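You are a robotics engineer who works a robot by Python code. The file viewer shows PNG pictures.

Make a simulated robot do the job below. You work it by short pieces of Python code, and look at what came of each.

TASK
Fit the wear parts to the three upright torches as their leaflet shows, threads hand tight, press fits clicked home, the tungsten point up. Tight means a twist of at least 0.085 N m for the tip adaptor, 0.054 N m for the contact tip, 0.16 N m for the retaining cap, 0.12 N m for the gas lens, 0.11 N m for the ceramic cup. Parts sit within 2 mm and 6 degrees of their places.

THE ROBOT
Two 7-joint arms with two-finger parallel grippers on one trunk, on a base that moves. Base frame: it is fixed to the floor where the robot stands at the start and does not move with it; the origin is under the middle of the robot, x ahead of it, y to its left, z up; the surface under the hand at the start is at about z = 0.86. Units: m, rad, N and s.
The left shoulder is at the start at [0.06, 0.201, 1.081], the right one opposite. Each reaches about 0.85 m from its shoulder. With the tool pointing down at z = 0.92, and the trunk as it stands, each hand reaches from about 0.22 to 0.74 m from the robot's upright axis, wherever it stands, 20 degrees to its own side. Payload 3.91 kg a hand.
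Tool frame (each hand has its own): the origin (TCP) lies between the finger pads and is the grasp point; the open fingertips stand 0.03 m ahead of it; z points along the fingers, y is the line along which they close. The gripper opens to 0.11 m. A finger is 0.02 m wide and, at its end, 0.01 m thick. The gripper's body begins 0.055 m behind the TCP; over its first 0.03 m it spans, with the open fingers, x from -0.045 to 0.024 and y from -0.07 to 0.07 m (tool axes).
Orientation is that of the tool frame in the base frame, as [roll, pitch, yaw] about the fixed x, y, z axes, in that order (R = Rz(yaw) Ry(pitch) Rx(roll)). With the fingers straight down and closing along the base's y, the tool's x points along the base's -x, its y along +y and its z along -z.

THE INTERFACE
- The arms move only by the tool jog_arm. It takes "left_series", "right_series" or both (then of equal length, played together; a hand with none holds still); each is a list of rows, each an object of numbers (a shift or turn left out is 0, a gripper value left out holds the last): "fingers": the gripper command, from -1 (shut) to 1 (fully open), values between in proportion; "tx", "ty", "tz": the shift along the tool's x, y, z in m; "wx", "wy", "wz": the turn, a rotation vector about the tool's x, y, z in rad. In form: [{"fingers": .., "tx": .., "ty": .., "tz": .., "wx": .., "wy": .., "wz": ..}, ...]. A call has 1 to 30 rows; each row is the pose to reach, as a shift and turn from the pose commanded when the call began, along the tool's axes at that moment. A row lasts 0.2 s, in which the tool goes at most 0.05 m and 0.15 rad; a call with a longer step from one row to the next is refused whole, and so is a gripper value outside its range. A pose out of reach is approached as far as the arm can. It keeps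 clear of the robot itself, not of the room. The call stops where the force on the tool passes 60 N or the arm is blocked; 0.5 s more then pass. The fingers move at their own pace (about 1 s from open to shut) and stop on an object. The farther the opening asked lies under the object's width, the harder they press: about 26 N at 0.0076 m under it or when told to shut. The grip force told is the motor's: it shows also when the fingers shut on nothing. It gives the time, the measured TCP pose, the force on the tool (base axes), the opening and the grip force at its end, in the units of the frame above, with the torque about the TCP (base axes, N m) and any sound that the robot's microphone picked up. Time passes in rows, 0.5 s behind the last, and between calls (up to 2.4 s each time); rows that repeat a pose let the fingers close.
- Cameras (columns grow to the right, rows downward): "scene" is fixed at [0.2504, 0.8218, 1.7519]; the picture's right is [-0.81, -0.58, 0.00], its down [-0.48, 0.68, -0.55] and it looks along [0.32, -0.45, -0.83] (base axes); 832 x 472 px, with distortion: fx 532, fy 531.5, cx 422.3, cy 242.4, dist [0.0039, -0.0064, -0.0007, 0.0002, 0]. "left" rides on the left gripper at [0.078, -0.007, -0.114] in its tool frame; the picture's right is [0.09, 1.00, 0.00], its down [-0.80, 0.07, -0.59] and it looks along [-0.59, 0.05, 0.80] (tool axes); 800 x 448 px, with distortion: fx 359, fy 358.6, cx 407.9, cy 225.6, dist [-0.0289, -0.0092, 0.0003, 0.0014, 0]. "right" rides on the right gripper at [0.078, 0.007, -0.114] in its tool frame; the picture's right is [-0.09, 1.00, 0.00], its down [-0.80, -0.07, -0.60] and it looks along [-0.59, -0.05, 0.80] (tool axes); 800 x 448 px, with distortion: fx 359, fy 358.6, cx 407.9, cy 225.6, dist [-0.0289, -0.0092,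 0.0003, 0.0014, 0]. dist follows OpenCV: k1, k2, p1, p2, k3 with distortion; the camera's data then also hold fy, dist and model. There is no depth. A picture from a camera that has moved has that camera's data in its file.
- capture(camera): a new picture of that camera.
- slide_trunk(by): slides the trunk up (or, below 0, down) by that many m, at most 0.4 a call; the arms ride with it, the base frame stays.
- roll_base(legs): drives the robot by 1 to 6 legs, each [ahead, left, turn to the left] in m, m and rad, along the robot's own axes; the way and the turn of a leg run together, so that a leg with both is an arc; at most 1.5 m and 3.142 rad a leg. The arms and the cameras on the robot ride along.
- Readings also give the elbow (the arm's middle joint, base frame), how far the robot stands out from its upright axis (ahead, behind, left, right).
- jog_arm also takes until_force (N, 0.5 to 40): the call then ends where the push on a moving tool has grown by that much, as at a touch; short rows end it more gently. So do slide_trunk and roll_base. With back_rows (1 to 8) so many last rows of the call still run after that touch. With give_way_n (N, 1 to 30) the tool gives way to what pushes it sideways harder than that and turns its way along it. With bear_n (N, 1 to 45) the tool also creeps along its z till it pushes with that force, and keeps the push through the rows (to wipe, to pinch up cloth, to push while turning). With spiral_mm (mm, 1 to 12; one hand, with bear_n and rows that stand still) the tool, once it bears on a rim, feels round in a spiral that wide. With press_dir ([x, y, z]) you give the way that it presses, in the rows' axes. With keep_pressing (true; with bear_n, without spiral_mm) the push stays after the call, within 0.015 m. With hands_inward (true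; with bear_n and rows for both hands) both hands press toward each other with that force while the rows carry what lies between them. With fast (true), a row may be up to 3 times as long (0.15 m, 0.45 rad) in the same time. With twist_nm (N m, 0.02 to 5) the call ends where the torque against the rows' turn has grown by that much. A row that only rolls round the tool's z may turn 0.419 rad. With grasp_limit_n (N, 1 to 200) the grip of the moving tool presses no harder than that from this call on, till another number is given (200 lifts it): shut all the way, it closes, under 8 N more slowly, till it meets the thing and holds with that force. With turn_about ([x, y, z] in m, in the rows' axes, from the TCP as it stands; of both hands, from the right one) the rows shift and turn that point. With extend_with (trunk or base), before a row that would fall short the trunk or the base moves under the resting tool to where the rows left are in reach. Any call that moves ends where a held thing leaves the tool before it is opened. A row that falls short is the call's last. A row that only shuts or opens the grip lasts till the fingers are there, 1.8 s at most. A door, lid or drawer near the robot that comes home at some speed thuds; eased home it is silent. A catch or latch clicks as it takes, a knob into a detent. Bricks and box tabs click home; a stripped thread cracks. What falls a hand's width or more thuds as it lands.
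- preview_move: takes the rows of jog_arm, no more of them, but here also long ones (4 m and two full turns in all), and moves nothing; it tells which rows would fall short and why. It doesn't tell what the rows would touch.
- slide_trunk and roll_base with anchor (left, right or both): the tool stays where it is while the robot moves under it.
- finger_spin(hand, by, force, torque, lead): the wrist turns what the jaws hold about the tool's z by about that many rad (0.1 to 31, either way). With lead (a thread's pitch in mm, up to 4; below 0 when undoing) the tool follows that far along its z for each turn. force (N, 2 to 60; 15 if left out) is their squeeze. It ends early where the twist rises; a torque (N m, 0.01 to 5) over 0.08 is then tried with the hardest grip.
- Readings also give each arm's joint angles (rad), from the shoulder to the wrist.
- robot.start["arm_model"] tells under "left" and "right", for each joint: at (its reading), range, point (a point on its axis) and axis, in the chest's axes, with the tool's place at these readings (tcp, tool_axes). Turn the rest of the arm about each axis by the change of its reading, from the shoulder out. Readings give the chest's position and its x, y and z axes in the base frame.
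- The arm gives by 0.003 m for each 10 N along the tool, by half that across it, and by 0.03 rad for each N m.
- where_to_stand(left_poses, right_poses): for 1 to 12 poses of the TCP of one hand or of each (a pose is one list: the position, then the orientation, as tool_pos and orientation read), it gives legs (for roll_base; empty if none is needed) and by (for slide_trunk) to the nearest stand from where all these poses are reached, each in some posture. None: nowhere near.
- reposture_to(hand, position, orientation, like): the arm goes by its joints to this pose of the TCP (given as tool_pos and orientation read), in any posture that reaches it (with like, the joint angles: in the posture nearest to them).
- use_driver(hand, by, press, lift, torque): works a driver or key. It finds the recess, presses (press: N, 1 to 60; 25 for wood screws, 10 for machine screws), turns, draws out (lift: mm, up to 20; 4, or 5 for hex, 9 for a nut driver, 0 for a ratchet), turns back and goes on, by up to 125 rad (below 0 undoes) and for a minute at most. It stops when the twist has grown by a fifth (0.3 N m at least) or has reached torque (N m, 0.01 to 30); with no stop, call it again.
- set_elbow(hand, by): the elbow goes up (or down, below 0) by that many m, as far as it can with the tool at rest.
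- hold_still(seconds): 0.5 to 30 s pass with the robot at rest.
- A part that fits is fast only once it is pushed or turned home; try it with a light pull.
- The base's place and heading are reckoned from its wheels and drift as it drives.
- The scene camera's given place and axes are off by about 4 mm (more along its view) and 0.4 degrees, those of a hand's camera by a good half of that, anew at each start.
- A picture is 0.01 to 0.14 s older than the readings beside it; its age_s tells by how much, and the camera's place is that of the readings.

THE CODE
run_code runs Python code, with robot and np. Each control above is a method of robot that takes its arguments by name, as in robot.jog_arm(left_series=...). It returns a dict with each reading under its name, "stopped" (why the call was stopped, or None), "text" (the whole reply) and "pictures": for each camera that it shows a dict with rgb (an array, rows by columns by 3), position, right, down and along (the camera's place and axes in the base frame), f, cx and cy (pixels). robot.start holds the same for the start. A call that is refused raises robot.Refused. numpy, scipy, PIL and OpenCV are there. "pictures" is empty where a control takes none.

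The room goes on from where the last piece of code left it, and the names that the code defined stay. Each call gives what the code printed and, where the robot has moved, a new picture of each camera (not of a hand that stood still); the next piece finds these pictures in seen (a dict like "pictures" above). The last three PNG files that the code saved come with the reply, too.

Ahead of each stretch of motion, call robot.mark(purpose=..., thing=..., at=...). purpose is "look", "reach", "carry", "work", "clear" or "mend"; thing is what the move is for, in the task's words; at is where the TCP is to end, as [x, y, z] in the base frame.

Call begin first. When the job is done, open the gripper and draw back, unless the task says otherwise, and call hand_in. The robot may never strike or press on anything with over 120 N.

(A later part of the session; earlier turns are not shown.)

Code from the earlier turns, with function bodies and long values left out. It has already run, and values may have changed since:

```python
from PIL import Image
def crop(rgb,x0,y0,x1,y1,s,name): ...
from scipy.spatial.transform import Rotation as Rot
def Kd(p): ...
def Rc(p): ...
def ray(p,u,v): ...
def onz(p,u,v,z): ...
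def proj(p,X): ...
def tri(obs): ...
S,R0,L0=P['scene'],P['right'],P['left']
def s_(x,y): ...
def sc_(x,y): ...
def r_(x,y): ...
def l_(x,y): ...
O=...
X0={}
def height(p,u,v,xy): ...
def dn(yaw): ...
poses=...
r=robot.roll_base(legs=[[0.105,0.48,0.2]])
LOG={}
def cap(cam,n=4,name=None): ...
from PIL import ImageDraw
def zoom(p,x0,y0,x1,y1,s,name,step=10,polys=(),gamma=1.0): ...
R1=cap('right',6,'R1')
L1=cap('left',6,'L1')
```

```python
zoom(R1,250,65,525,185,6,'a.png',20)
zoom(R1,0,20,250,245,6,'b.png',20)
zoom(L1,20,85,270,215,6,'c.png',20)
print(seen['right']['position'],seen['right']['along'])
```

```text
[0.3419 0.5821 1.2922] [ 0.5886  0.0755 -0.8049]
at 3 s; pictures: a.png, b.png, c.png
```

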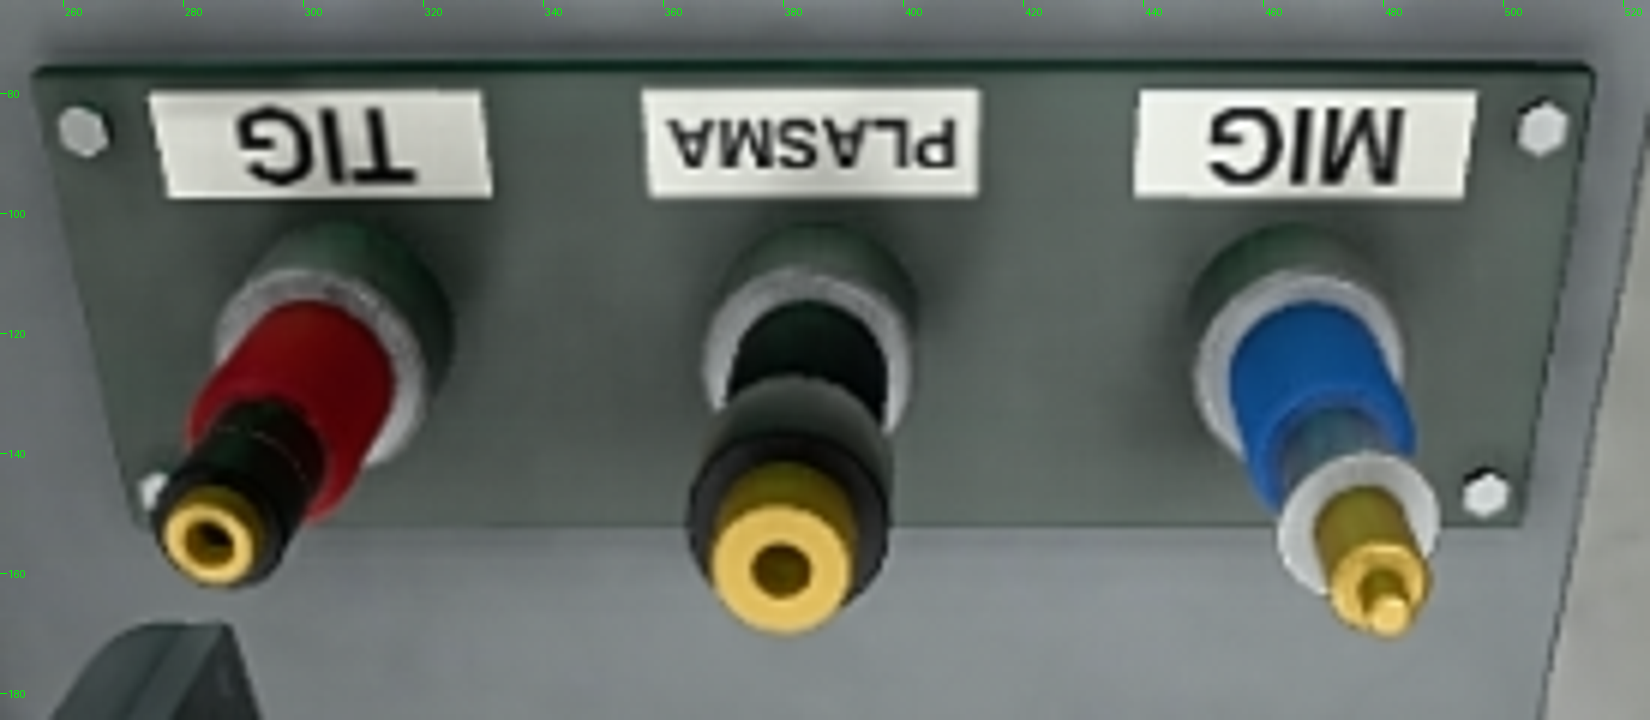

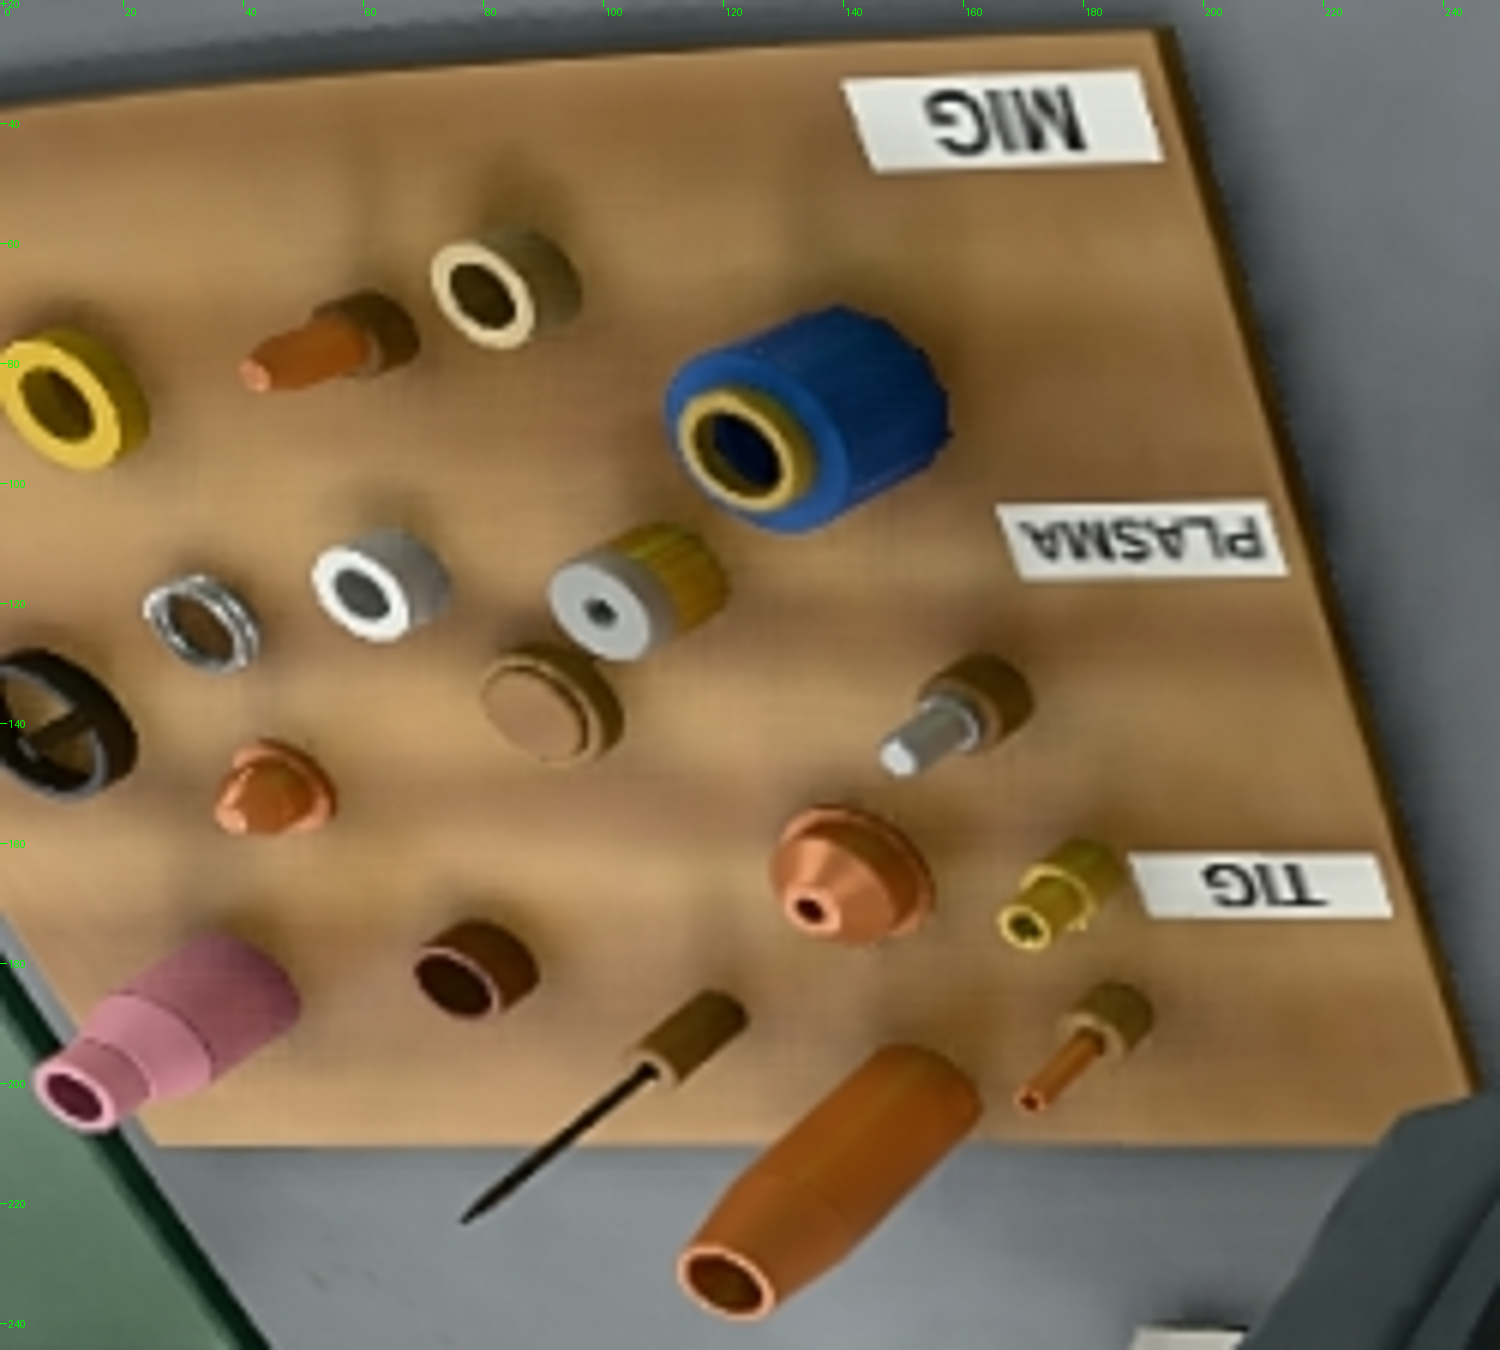

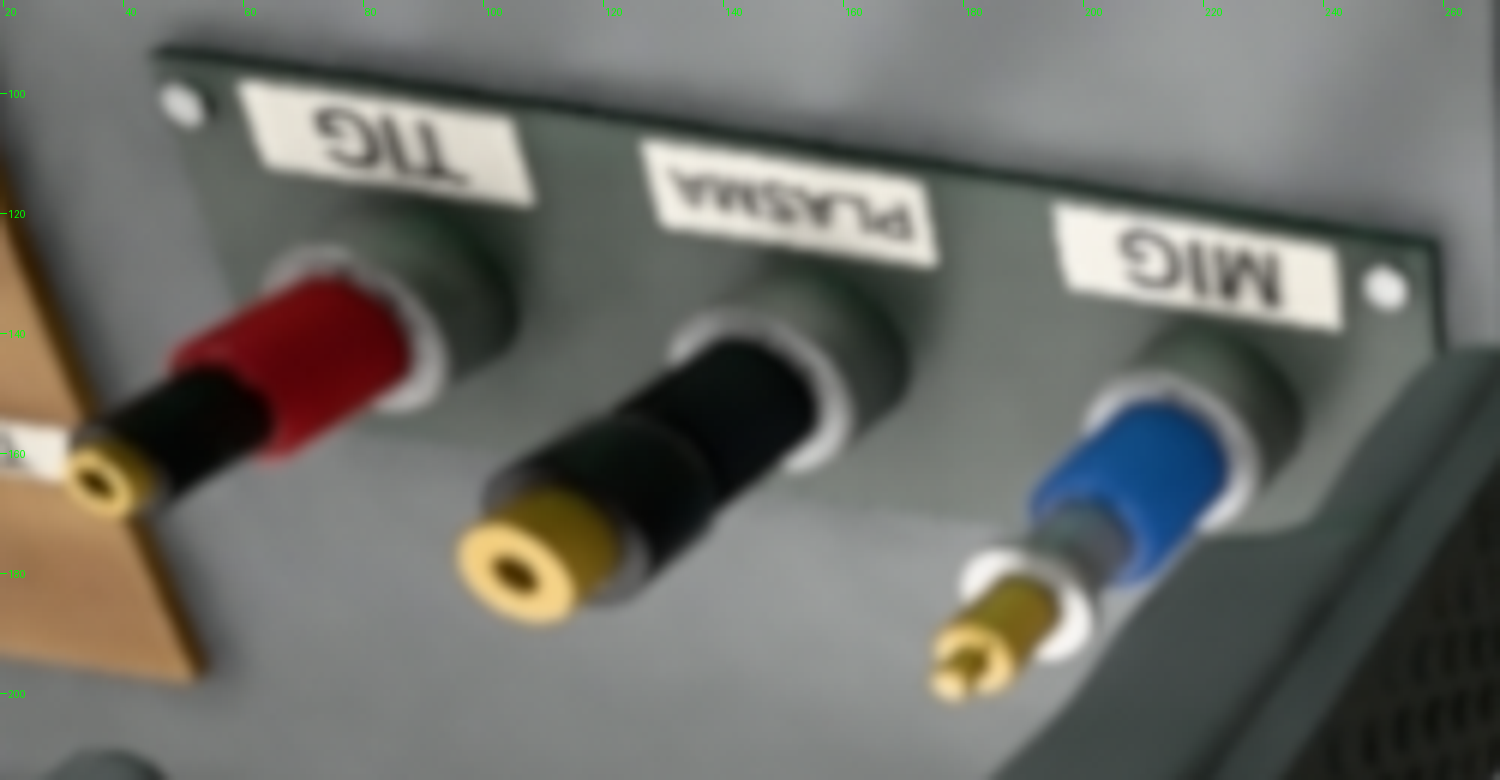

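```python
def Rt(rd,h='right'): return Rot.from_euler('xyz',rd[h+'_orientation']).as_matrix()
def Pt(rd,h='right'): return np.array(rd[h+'_tool_pos'],float)
st=robot.start
for rd,p in ((st,R0),(r,R1)):
    print(Rt(rd).T@Rc(p), Rt(rd).T@(p['position']-Pt(rd)))
print(r['right_tool_pos'],r['right_orientation'])
RCT=Rot.from_matrix(np.array([Rt(st).T@Rc(R0),Rt(r).T@Rc(R1)])).mean().as_matrix()
PCT=Rt(st).T@(R0['position']-Pt(st))
TC=dict(R1);TC.update(position=PCT,right=RCT[:,0],down=RCT[:,1],along=RCT[:,2])
def seg(a,b,n=15): return np.linspace(a,b,n)
pol=[]
for sg in (-1,1):
    for x in (-.01,.01):
        for y in (.055,.065):
            pol.append(proj(TC,seg([x,sg*y,0.03],[x,sg*y,-0.03],13)))
zoom(R1,170,155,320,290,9,'a.png',10,pol,0.6)
zoom(R1,520,135,690,270,9,'b.png',10,pol,0.6)
S1=cap('scene',6,'S1')
zoom(S1,360,230,530,390,7,'c.png',10,gamma=0.6)
```

```text
[[-8.96744163e-02 -8.00478139e-01 -5.92615599e-01]
 [ 9.95971110e-01 -7.19420608e-02 -5.35339958e-02]
 [ 2.18805923e-04 -5.95028645e-01  8.03704463e-01]] [ 0.07702511  0.00741346 -0.11464181]
[[-8.60041073e-02 -8.02001201e-01 -5.91098442e-01]
 [ 9.96294399e-01 -6.87115230e-02 -5.17319693e-02]
 [ 8.73827274e-04 -5.93357229e-01  8.04938778e-01]] [ 0.07861449  0.00650266 -0.11330387]
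[0.4201, 0.5925, 1.1789] [-3.141, 0.0, -2.926]
at 3 s; pictures: a.png, b.png, c.png
```

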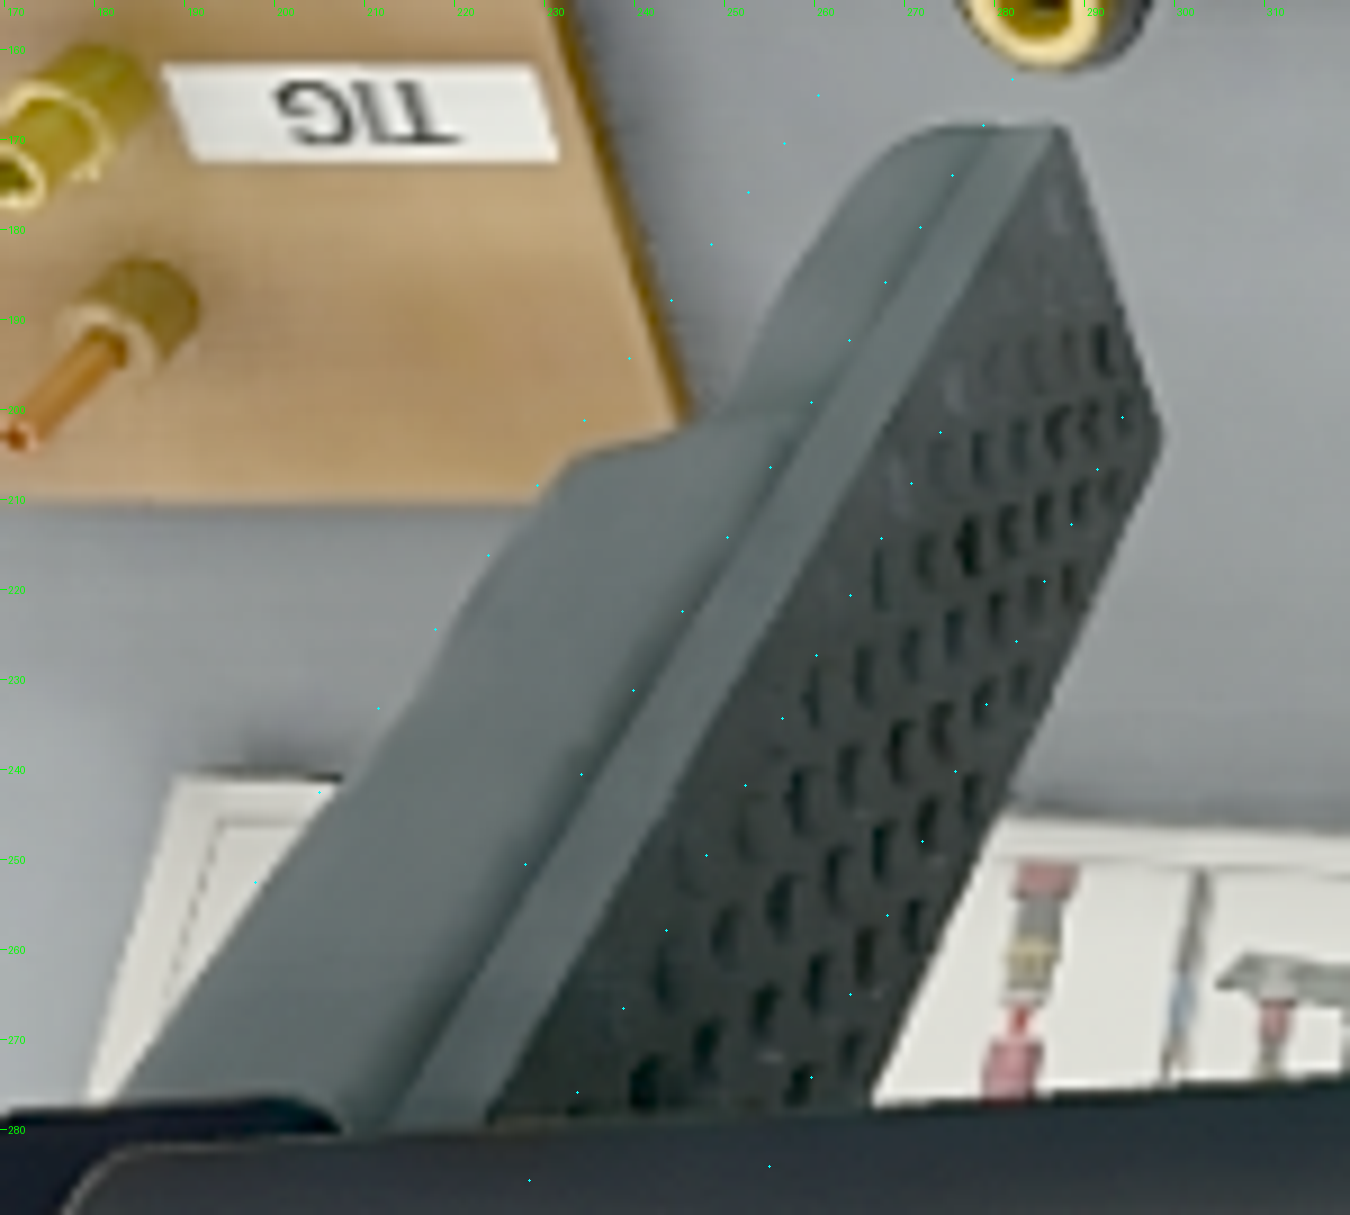

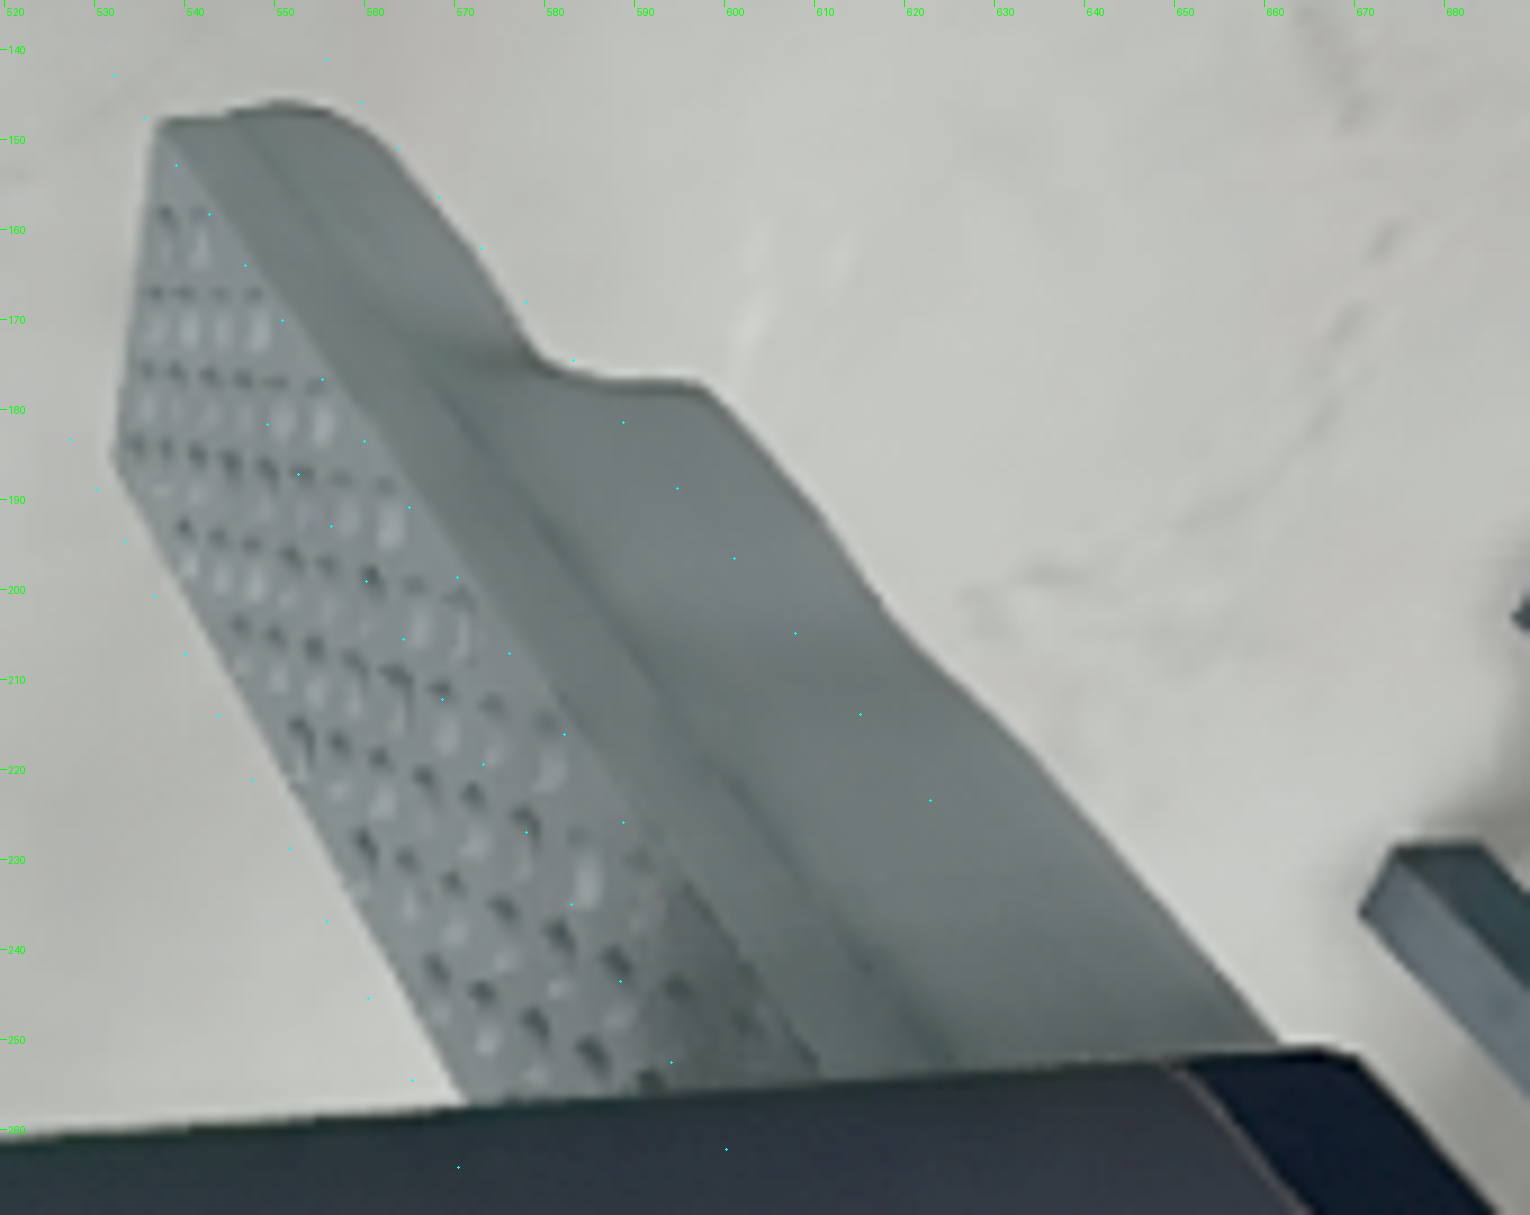

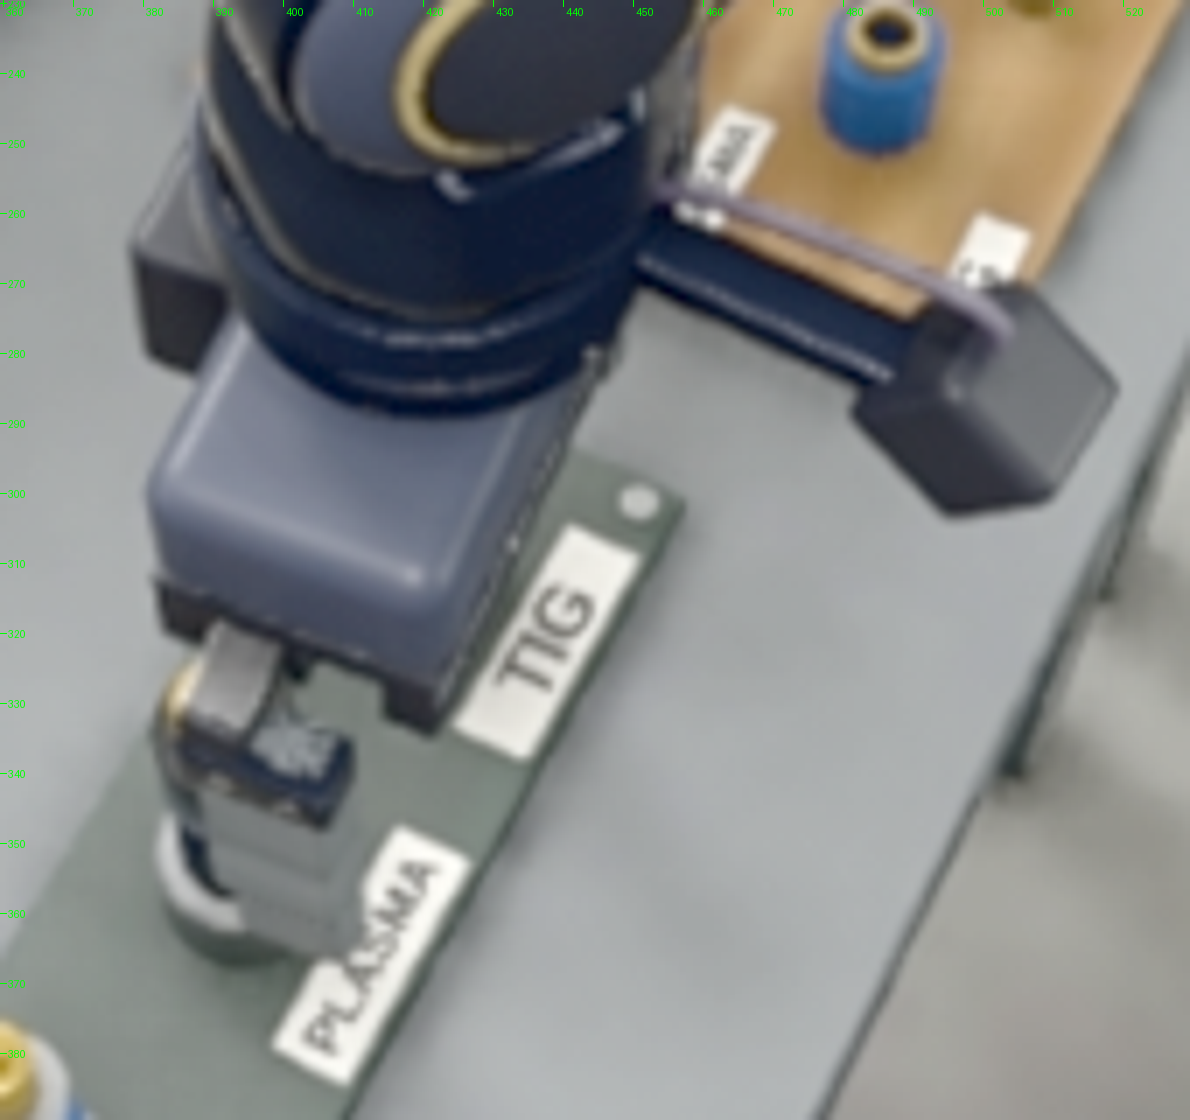

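```python
from scipy.optimize import least_squares
RD=np.diag([-1.,1,-1])
RCT=RD@Rc(R0); PCT=np.array([0.078,0.007,-0.114])
def toolpose(p):
    Rw=Rc(p)@RCT.T; return np.array(p['position'])-Rw@PCT, Rw
print(toolpose(R0),toolpose(R1))
def r1b(x,y): return (R1,x/6-.5,20+y/6-.5)
def r1a(x,y): return (R1,250+x/6-.5,65+y/6-.5)
def l1c(x,y): return (L1,20+x/6-.5,85+y/6-.5)
O['yellow']+=[r1b(57,403)];O['swirl']+=[r1b(483,295)];O['ctip']+=[r1b(255,376)];O['cap']+=[r1b(740,449)];O['white']+=[r1b(361,592)]
O['lens']+=[r1b(601,611)];O['disc']+=[r1b(534,712)];O['electrode']+=[r1b(897,757)];O['spring']+=[r1b(196,628)];O['shield']+=[r1b(809,909)]
O['adaptor']+=[r1b(1024,927)];O['brown']+=[r1b(455,984)];O['pink']+=[r1b(72,1100)];O['tholder']+=[r1b(652,1067)];O['pnozzle']+=[r1b(230,820)]
O['c2']+=[r1b(1157,30)]
O['tung']=[s_(420,271),r1b(459,1224)];O['mnoz']=[s_(301,345),r1b(725,1280)];O['collet']=[s_(281,557),r1b(1029,1101)]
O['TIG']+=[r1a(208,541),l1c(95,483)];O['MIG']+=[r1a(1388,612),l1c(950,683)];O['PLA']=[sc_(489,360),r1a(781,569),l1c(516,574)]
O['b1']+=[r1a(82,133),l1c(182,106)];O['b2']+=[r1a(1542,130),l1c(1386,288)];O['b3']=[sc_(143,891),r1a(1486,494)]
names=list(O)
for k in names:
    if k not in X0: X0[k]=tri(O[k])[0]
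def adj(p,dt,dr):
    q=dict(p);Rm=Rc(p);q['position']=np.array(p['position'])+Rm@dt;Rm=Rm@Rot.from_rotvec(dr).as_matrix()
    q['right'],q['down'],q['along']=Rm.T;return q
def odo(p,o):
    q=dict(p);Rz=Rot.from_rotvec([0,0,-o[2]]).as_matrix();q['position']=Rz@(np.array(p['position'])-[o[0],o[1],0]);q['right'],q['down'],q['along']=(Rz@Rc(p)).T;return q
def cams(x):
    return {id(S):odo(adj(S,x[0:3],x[3:6]),x[18:21]),id(R0):odo(adj(R0,x[6:9],x[9:12]),x[18:21]),id(R1):adj(R1,x[6:9],x[9:12]),id(L0):odo(adj(L0,x[12:15],x[15:18]),x[18:21]),id(L1):adj(L1,x[12:15],x[15:18])}
sig=np.array([.004]*3+[.007]*3+([.0022]*3+[.004]*3)*2+[.02,.02,.03])
def res(x):
    C=cams(x);out=[x[:21]/sig]
    for i,k in enumerate(names):
        for p,u,v in O[k]: out.append((proj(C[id(p)],x[21+3*i:24+3*i])[0]-[u,v])/0.3)
    return np.concatenate(out)
sol=least_squares(res,np.r_[np.zeros(21),np.concatenate([X0[k] for k in names])],loss='soft_l1',x_scale=1e-3)
print(np.round(sol.x[:21],4),np.sqrt(np.mean(sol.fun[21:]**2))*.3)
X1={k:sol.x[21+3*i:24+3*i] for i,k in enumerate(names)}
for k in names: print(k,np.round(X1[k],4))
CA=cams(sol.x)
```

```text
(array([0.378 , 0.0241, 1.1785]), array([[-1.00000000e+00,  6.52989771e-17,  2.35057983e-16],
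       [-6.52989771e-17,  1.00000000e+00, -1.09828589e-16],
       [ 2.35057983e-16,  1.09828589e-16, -1.00000000e+00]])) (array([0.41958739, 0.59200154, 1.17820163]), array([[-9.76183584e-01, -2.16945977e-01,  2.32000754e-04],
       [-2.16946062e-01,  9.76182214e-01, -1.64016873e-03],
       [ 1.29352997e-04, -1.65143744e-03, -9.99998628e-01]]))
[-0.0007 -0.0018  0.0003 -0.0047 -0.0052  0.0101 -0.0008  0.0015 -0.0028
  0.0038  0.004  -0.0018  0.0011 -0.0022  0.0029 -0.0096  0.001   0.0024
 -0.0034  0.0023 -0.0054] 0.2945902002753864
c1 [0.4656 0.0109 0.8612]
c2 [0.4187 0.3581 0.8655]
c3 [0.6545 0.3892 0.8686]
oring [0.503  0.0581 0.8667]
yellow [0.5054 0.1177 0.873 ]
spring [0.5535 0.1269 0.8716]
standoff [0.581  0.0778 0.8712]
pnozzle [0.5927 0.1266 0.8822]
brown [0.6335 0.1588 0.8776]
pink [0.6483 0.0909 0.9157]
white [0.5387 0.1751 0.8775]
ctip [0.4871 0.1901 0.8977]
swirl [0.4741 0.2261 0.8796]
lens [0.5317 0.2369 0.8897]
cap [0.4895 0.2876 0.9054]
electrode [0.5511 0.2979 0.901 ]
adaptor [0.5913 0.3097 0.8944]
tholder [0.641  0.2117 0.8916]
disc [0.564  0.2003 0.8735]
shield [0.598  0.2572 0.886 ]
TIG [0.5074 0.4806 0.9701]
MIG [0.4829 0.6688 0.9949]
b1 [0.4746 0.431  0.8709]
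b2 [0.4381 0.7089 0.8715]
tung [0.6385 0.2142 0.9547]
mnoz [0.6604 0.2516 0.9384]
collet [0.6299 0.3063 0.9039]
PLA [0.4955 0.5748 0.9802]
b3 [0.512  0.7183 0.8707]
at 3 s; pictures: none, as the robot has not moved
```

```python
def Ryaw(a): return Rot.from_rotvec([0,0,a]).as_matrix()@RD
def yawof(Rm): return np.arctan2(-Rm[1,0],-Rm[0,0])
HIST=[]
class G: pass
g=G(); g.p=R1; g.r=r; g.n=1
def look(n=3):
    g.n+=1; g.p=cap('right',n,'R%d'%g.n); g.p['name']='R%d'%g.n; return g.p
def pose(): return toolpose(g.p)
def report(r,extra=''):
    p,Rm=pose()
    tilt=Rot.from_matrix(Rm@Ryaw(yawof(Rm)).T).as_rotvec()
    print(g.p.get('name'),'t',r['time'],'pos',np.round(p,4),'yaw %.3f'%yawof(Rm),'tilt',np.round(tilt[:2],4),'| read',r['right_tool_pos'],'F',r['right_contact_force'],'T',r['right_torque'],'gap',r['right_finger_gap'],'grip',r['right_gripper_force'],'q7',r['right_joint angles'][6],'stopped',r['stopped'],extra)
    known=('time','left_','right_','trunk','robot x','stands','chest')
    for l in r['text'].split('\n'):
        if not l.startswith(known): print('   >',l)
def after(r):
    g.r=r; look(); HIST.append((g.p['name'],{k:v for k,v in r.items() if k!='pictures'})); report(r); return r
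def fcmd(gap): return float(np.clip(gap/0.055-1,-1,1))
def curve(pts,blend=0.05):
    pts=[np.array(q,float) for q in pts]; out=[pts[0]]
    for i in range(1,len(pts)-1):
        a,b,c=pts[i-1:i+2]; la=np.linalg.norm((b-a)[:3]); lc=np.linalg.norm((c-b)[:3])
        bl=blend[i-1] if hasattr(blend,'__len__') else blend
        A=b+(a-b)*min(bl/max(la,1e-9),0.5); C=b+(c-b)*min(bl/max(lc,1e-9),0.5)
        out+=list(np.linspace(out[-1],A,30)[1:])
        for t in np.linspace(0,1,30)[1:]: out.append((1-t)**2*A+2*t*(1-t)*b+t*t*C)
    out+=list(np.linspace(out[-1],pts[-1],30)[1:]); return np.array(out)
def mkrows(way,gap=None,v=0.042,w=0.13,blend=0.05,start=None,gap_from=0.0,tilt=None):
    p0,Rm0=start or pose(); y0=yawof(Rm0)
    pts=[np.r_[p0,y0]]+[np.array(q,float) for q in way]
    for i in range(1,len(pts)):
        if len(pts[i])==3: pts[i]=np.r_[pts[i],pts[i-1][3]]
    C=curve(pts,blend); d=np.diff(C,axis=0)
    s=np.r_[0,np.cumsum(np.maximum(np.linalg.norm(d[:,:3],axis=1)/v,np.abs(d[:,3])/w)+1e-9)]
    N=max(2,int(np.ceil(s[-1]+1.4)))
    wt=np.ones(N)
    if N>=4: wt[0]=0.5;wt[-1]=0.3;wt[-2]=0.75
    else: wt[-1]=0.5
    ss=np.cumsum(wt)/wt.sum()*s[-1]
    t0=Rot.from_matrix(Rm0@Ryaw(y0).T).as_rotvec()
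    t1=np.zeros(3) if tilt is None else np.r_[tilt,0][:3]
    rows=[]
    for i,a in enumerate(ss):
        q=np.array([np.interp(a,s,C[:,j]) for j in range(4)]); f=a/s[-1]
        Rq=Rot.from_rotvec(t0*(1-f)+t1*f).as_matrix()@Ryaw(q[3])
        t=Rm0.T@(q[:3]-p0); wv=Rot.from_matrix(Rm0.T@Rq).as_rotvec()
        row=dict(tx=t[0],ty=t[1],tz=t[2],wx=wv[0],wy=wv[1],wz=wv[2])
        if gap is not None and f>=gap_from: row['fingers']=fcmd(gap)
        rows.append({k:float(x) for k,x in row.items()})
    return rows
def go(way,gap=None,v=0.042,blend=0.05,gap_from=0.0,tilt=None,**kw):
    rows=mkrows(way,gap,v,blend=blend,gap_from=gap_from,tilt=tilt)
    r=robot.jog_arm(right_series=rows,**kw); after(r)
    print('   err mm',np.round((pose()[0]-np.array(way[-1][:3]))*1000,2),'rows',len(rows)); return r
way=[[0.585,0.235,1.045,-0.80]]
rows=mkrows(way,0.034); print(len(rows)); print(robot.preview_move(right_series=rows)['text'])
robot.mark(purpose='reach',thing='brown insulator ring (step 2)',at=[0.6335,0.159,0.90])
go(way,0.034)
print(g.r['text'])
```

```text
12
every row is in reach
R2 t 6.7 pos [0.5857 0.2351 1.0447] yaw -0.801 tilt [-0.0027  0.0018] | read [0.5841, 0.2367, 1.0459] F [0.2, 0.4, -0.9] T [-0.01, 0.02, -0.03] gap 0.034 grip 0.0 q7 0.806 stopped None 
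   > right joints allow a turn about the tool's z of: [3.142, -4.014]
   err mm [ 0.67  0.13 -0.33] rows 12
time: 6.7
left_tool_pos: [0.2611, 0.8832, 1.2396]
left_orientation: [-3.141, -0.002, -2.925]
left_contact_force: [0.4, 0.7, 0.1]
left_torque: [-0.01, -0.01, 0.01]
left_finger_gap: 0.1102
left_gripper_force: 0.1
left_joint angles: [0.407, -0.258, 0.262, 1.614, -0.283, 1.717, -0.202]
left_elbow: [-0.0241, 0.7569, 1.4007]
right_tool_pos: [0.5841, 0.2367, 1.0459]
right_orientation: [-3.138, -0.001, 2.341]
right_contact_force: [0.2, 0.4, -0.9]
right_torque: [-0.01, 0.02, -0.03]
right_finger_gap: 0.034
right_gripper_force: 0.0
right_joint angles: [-0.096, 0.375, -0.417, 1.562, -0.208, 1.143, 0.806]
right_elbow: [0.3005, 0.2365, 1.3816]
right joints allow a turn about the tool's z of: [3.142, -4.014]
trunk travel left (down, up): [-0.525, 0.065]
robot x, y, heading: [0.0571, 0.4852, 0.215]
stands out: [0.522, 0.287, 0.413, 0.408]
chest position: [0.058, 0.4865, 1.0799]
chest axes: [[0.9766, 0.2152, -0.0011], [-0.2152, 0.9766, 0.0], [0.0011, 0.0002, 1.0]]
at 7 s; pictures: scene, right
```

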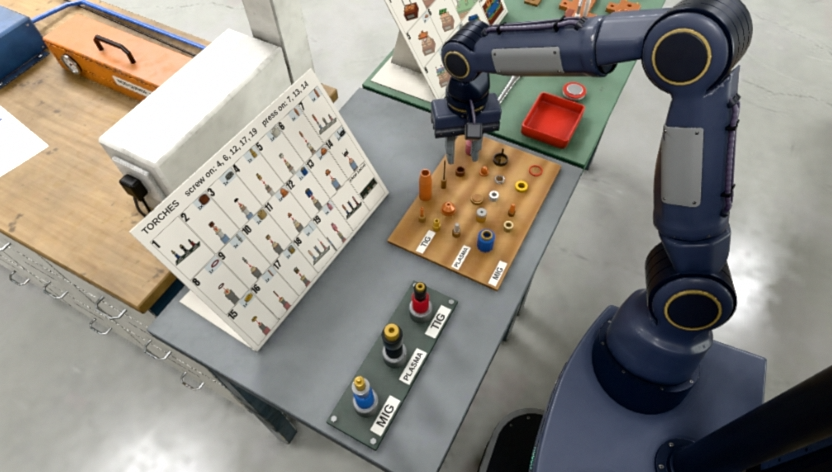

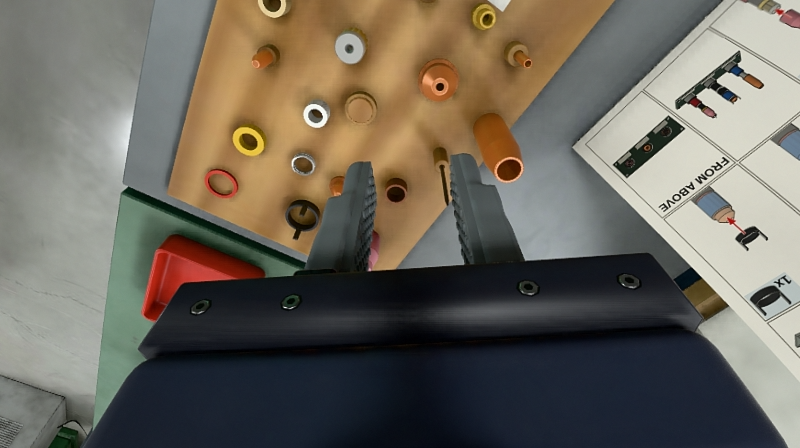

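```python
R2=LOG['R2']
zoom(R2,590,0,800,330,4,'a.png',50)
im=Image.open('a.png').rotate(130,expand=True,resample=Image.BICUBIC);im.save('a.png')
zoom(R2,195,0,395,250,6,'b.png',20,gamma=0.8)
zoom(R2,370,0,560,215,7,'c.png',20,gamma=0.8)
```

```text
at 7 s; pictures: a.png, b.png, c.png
```

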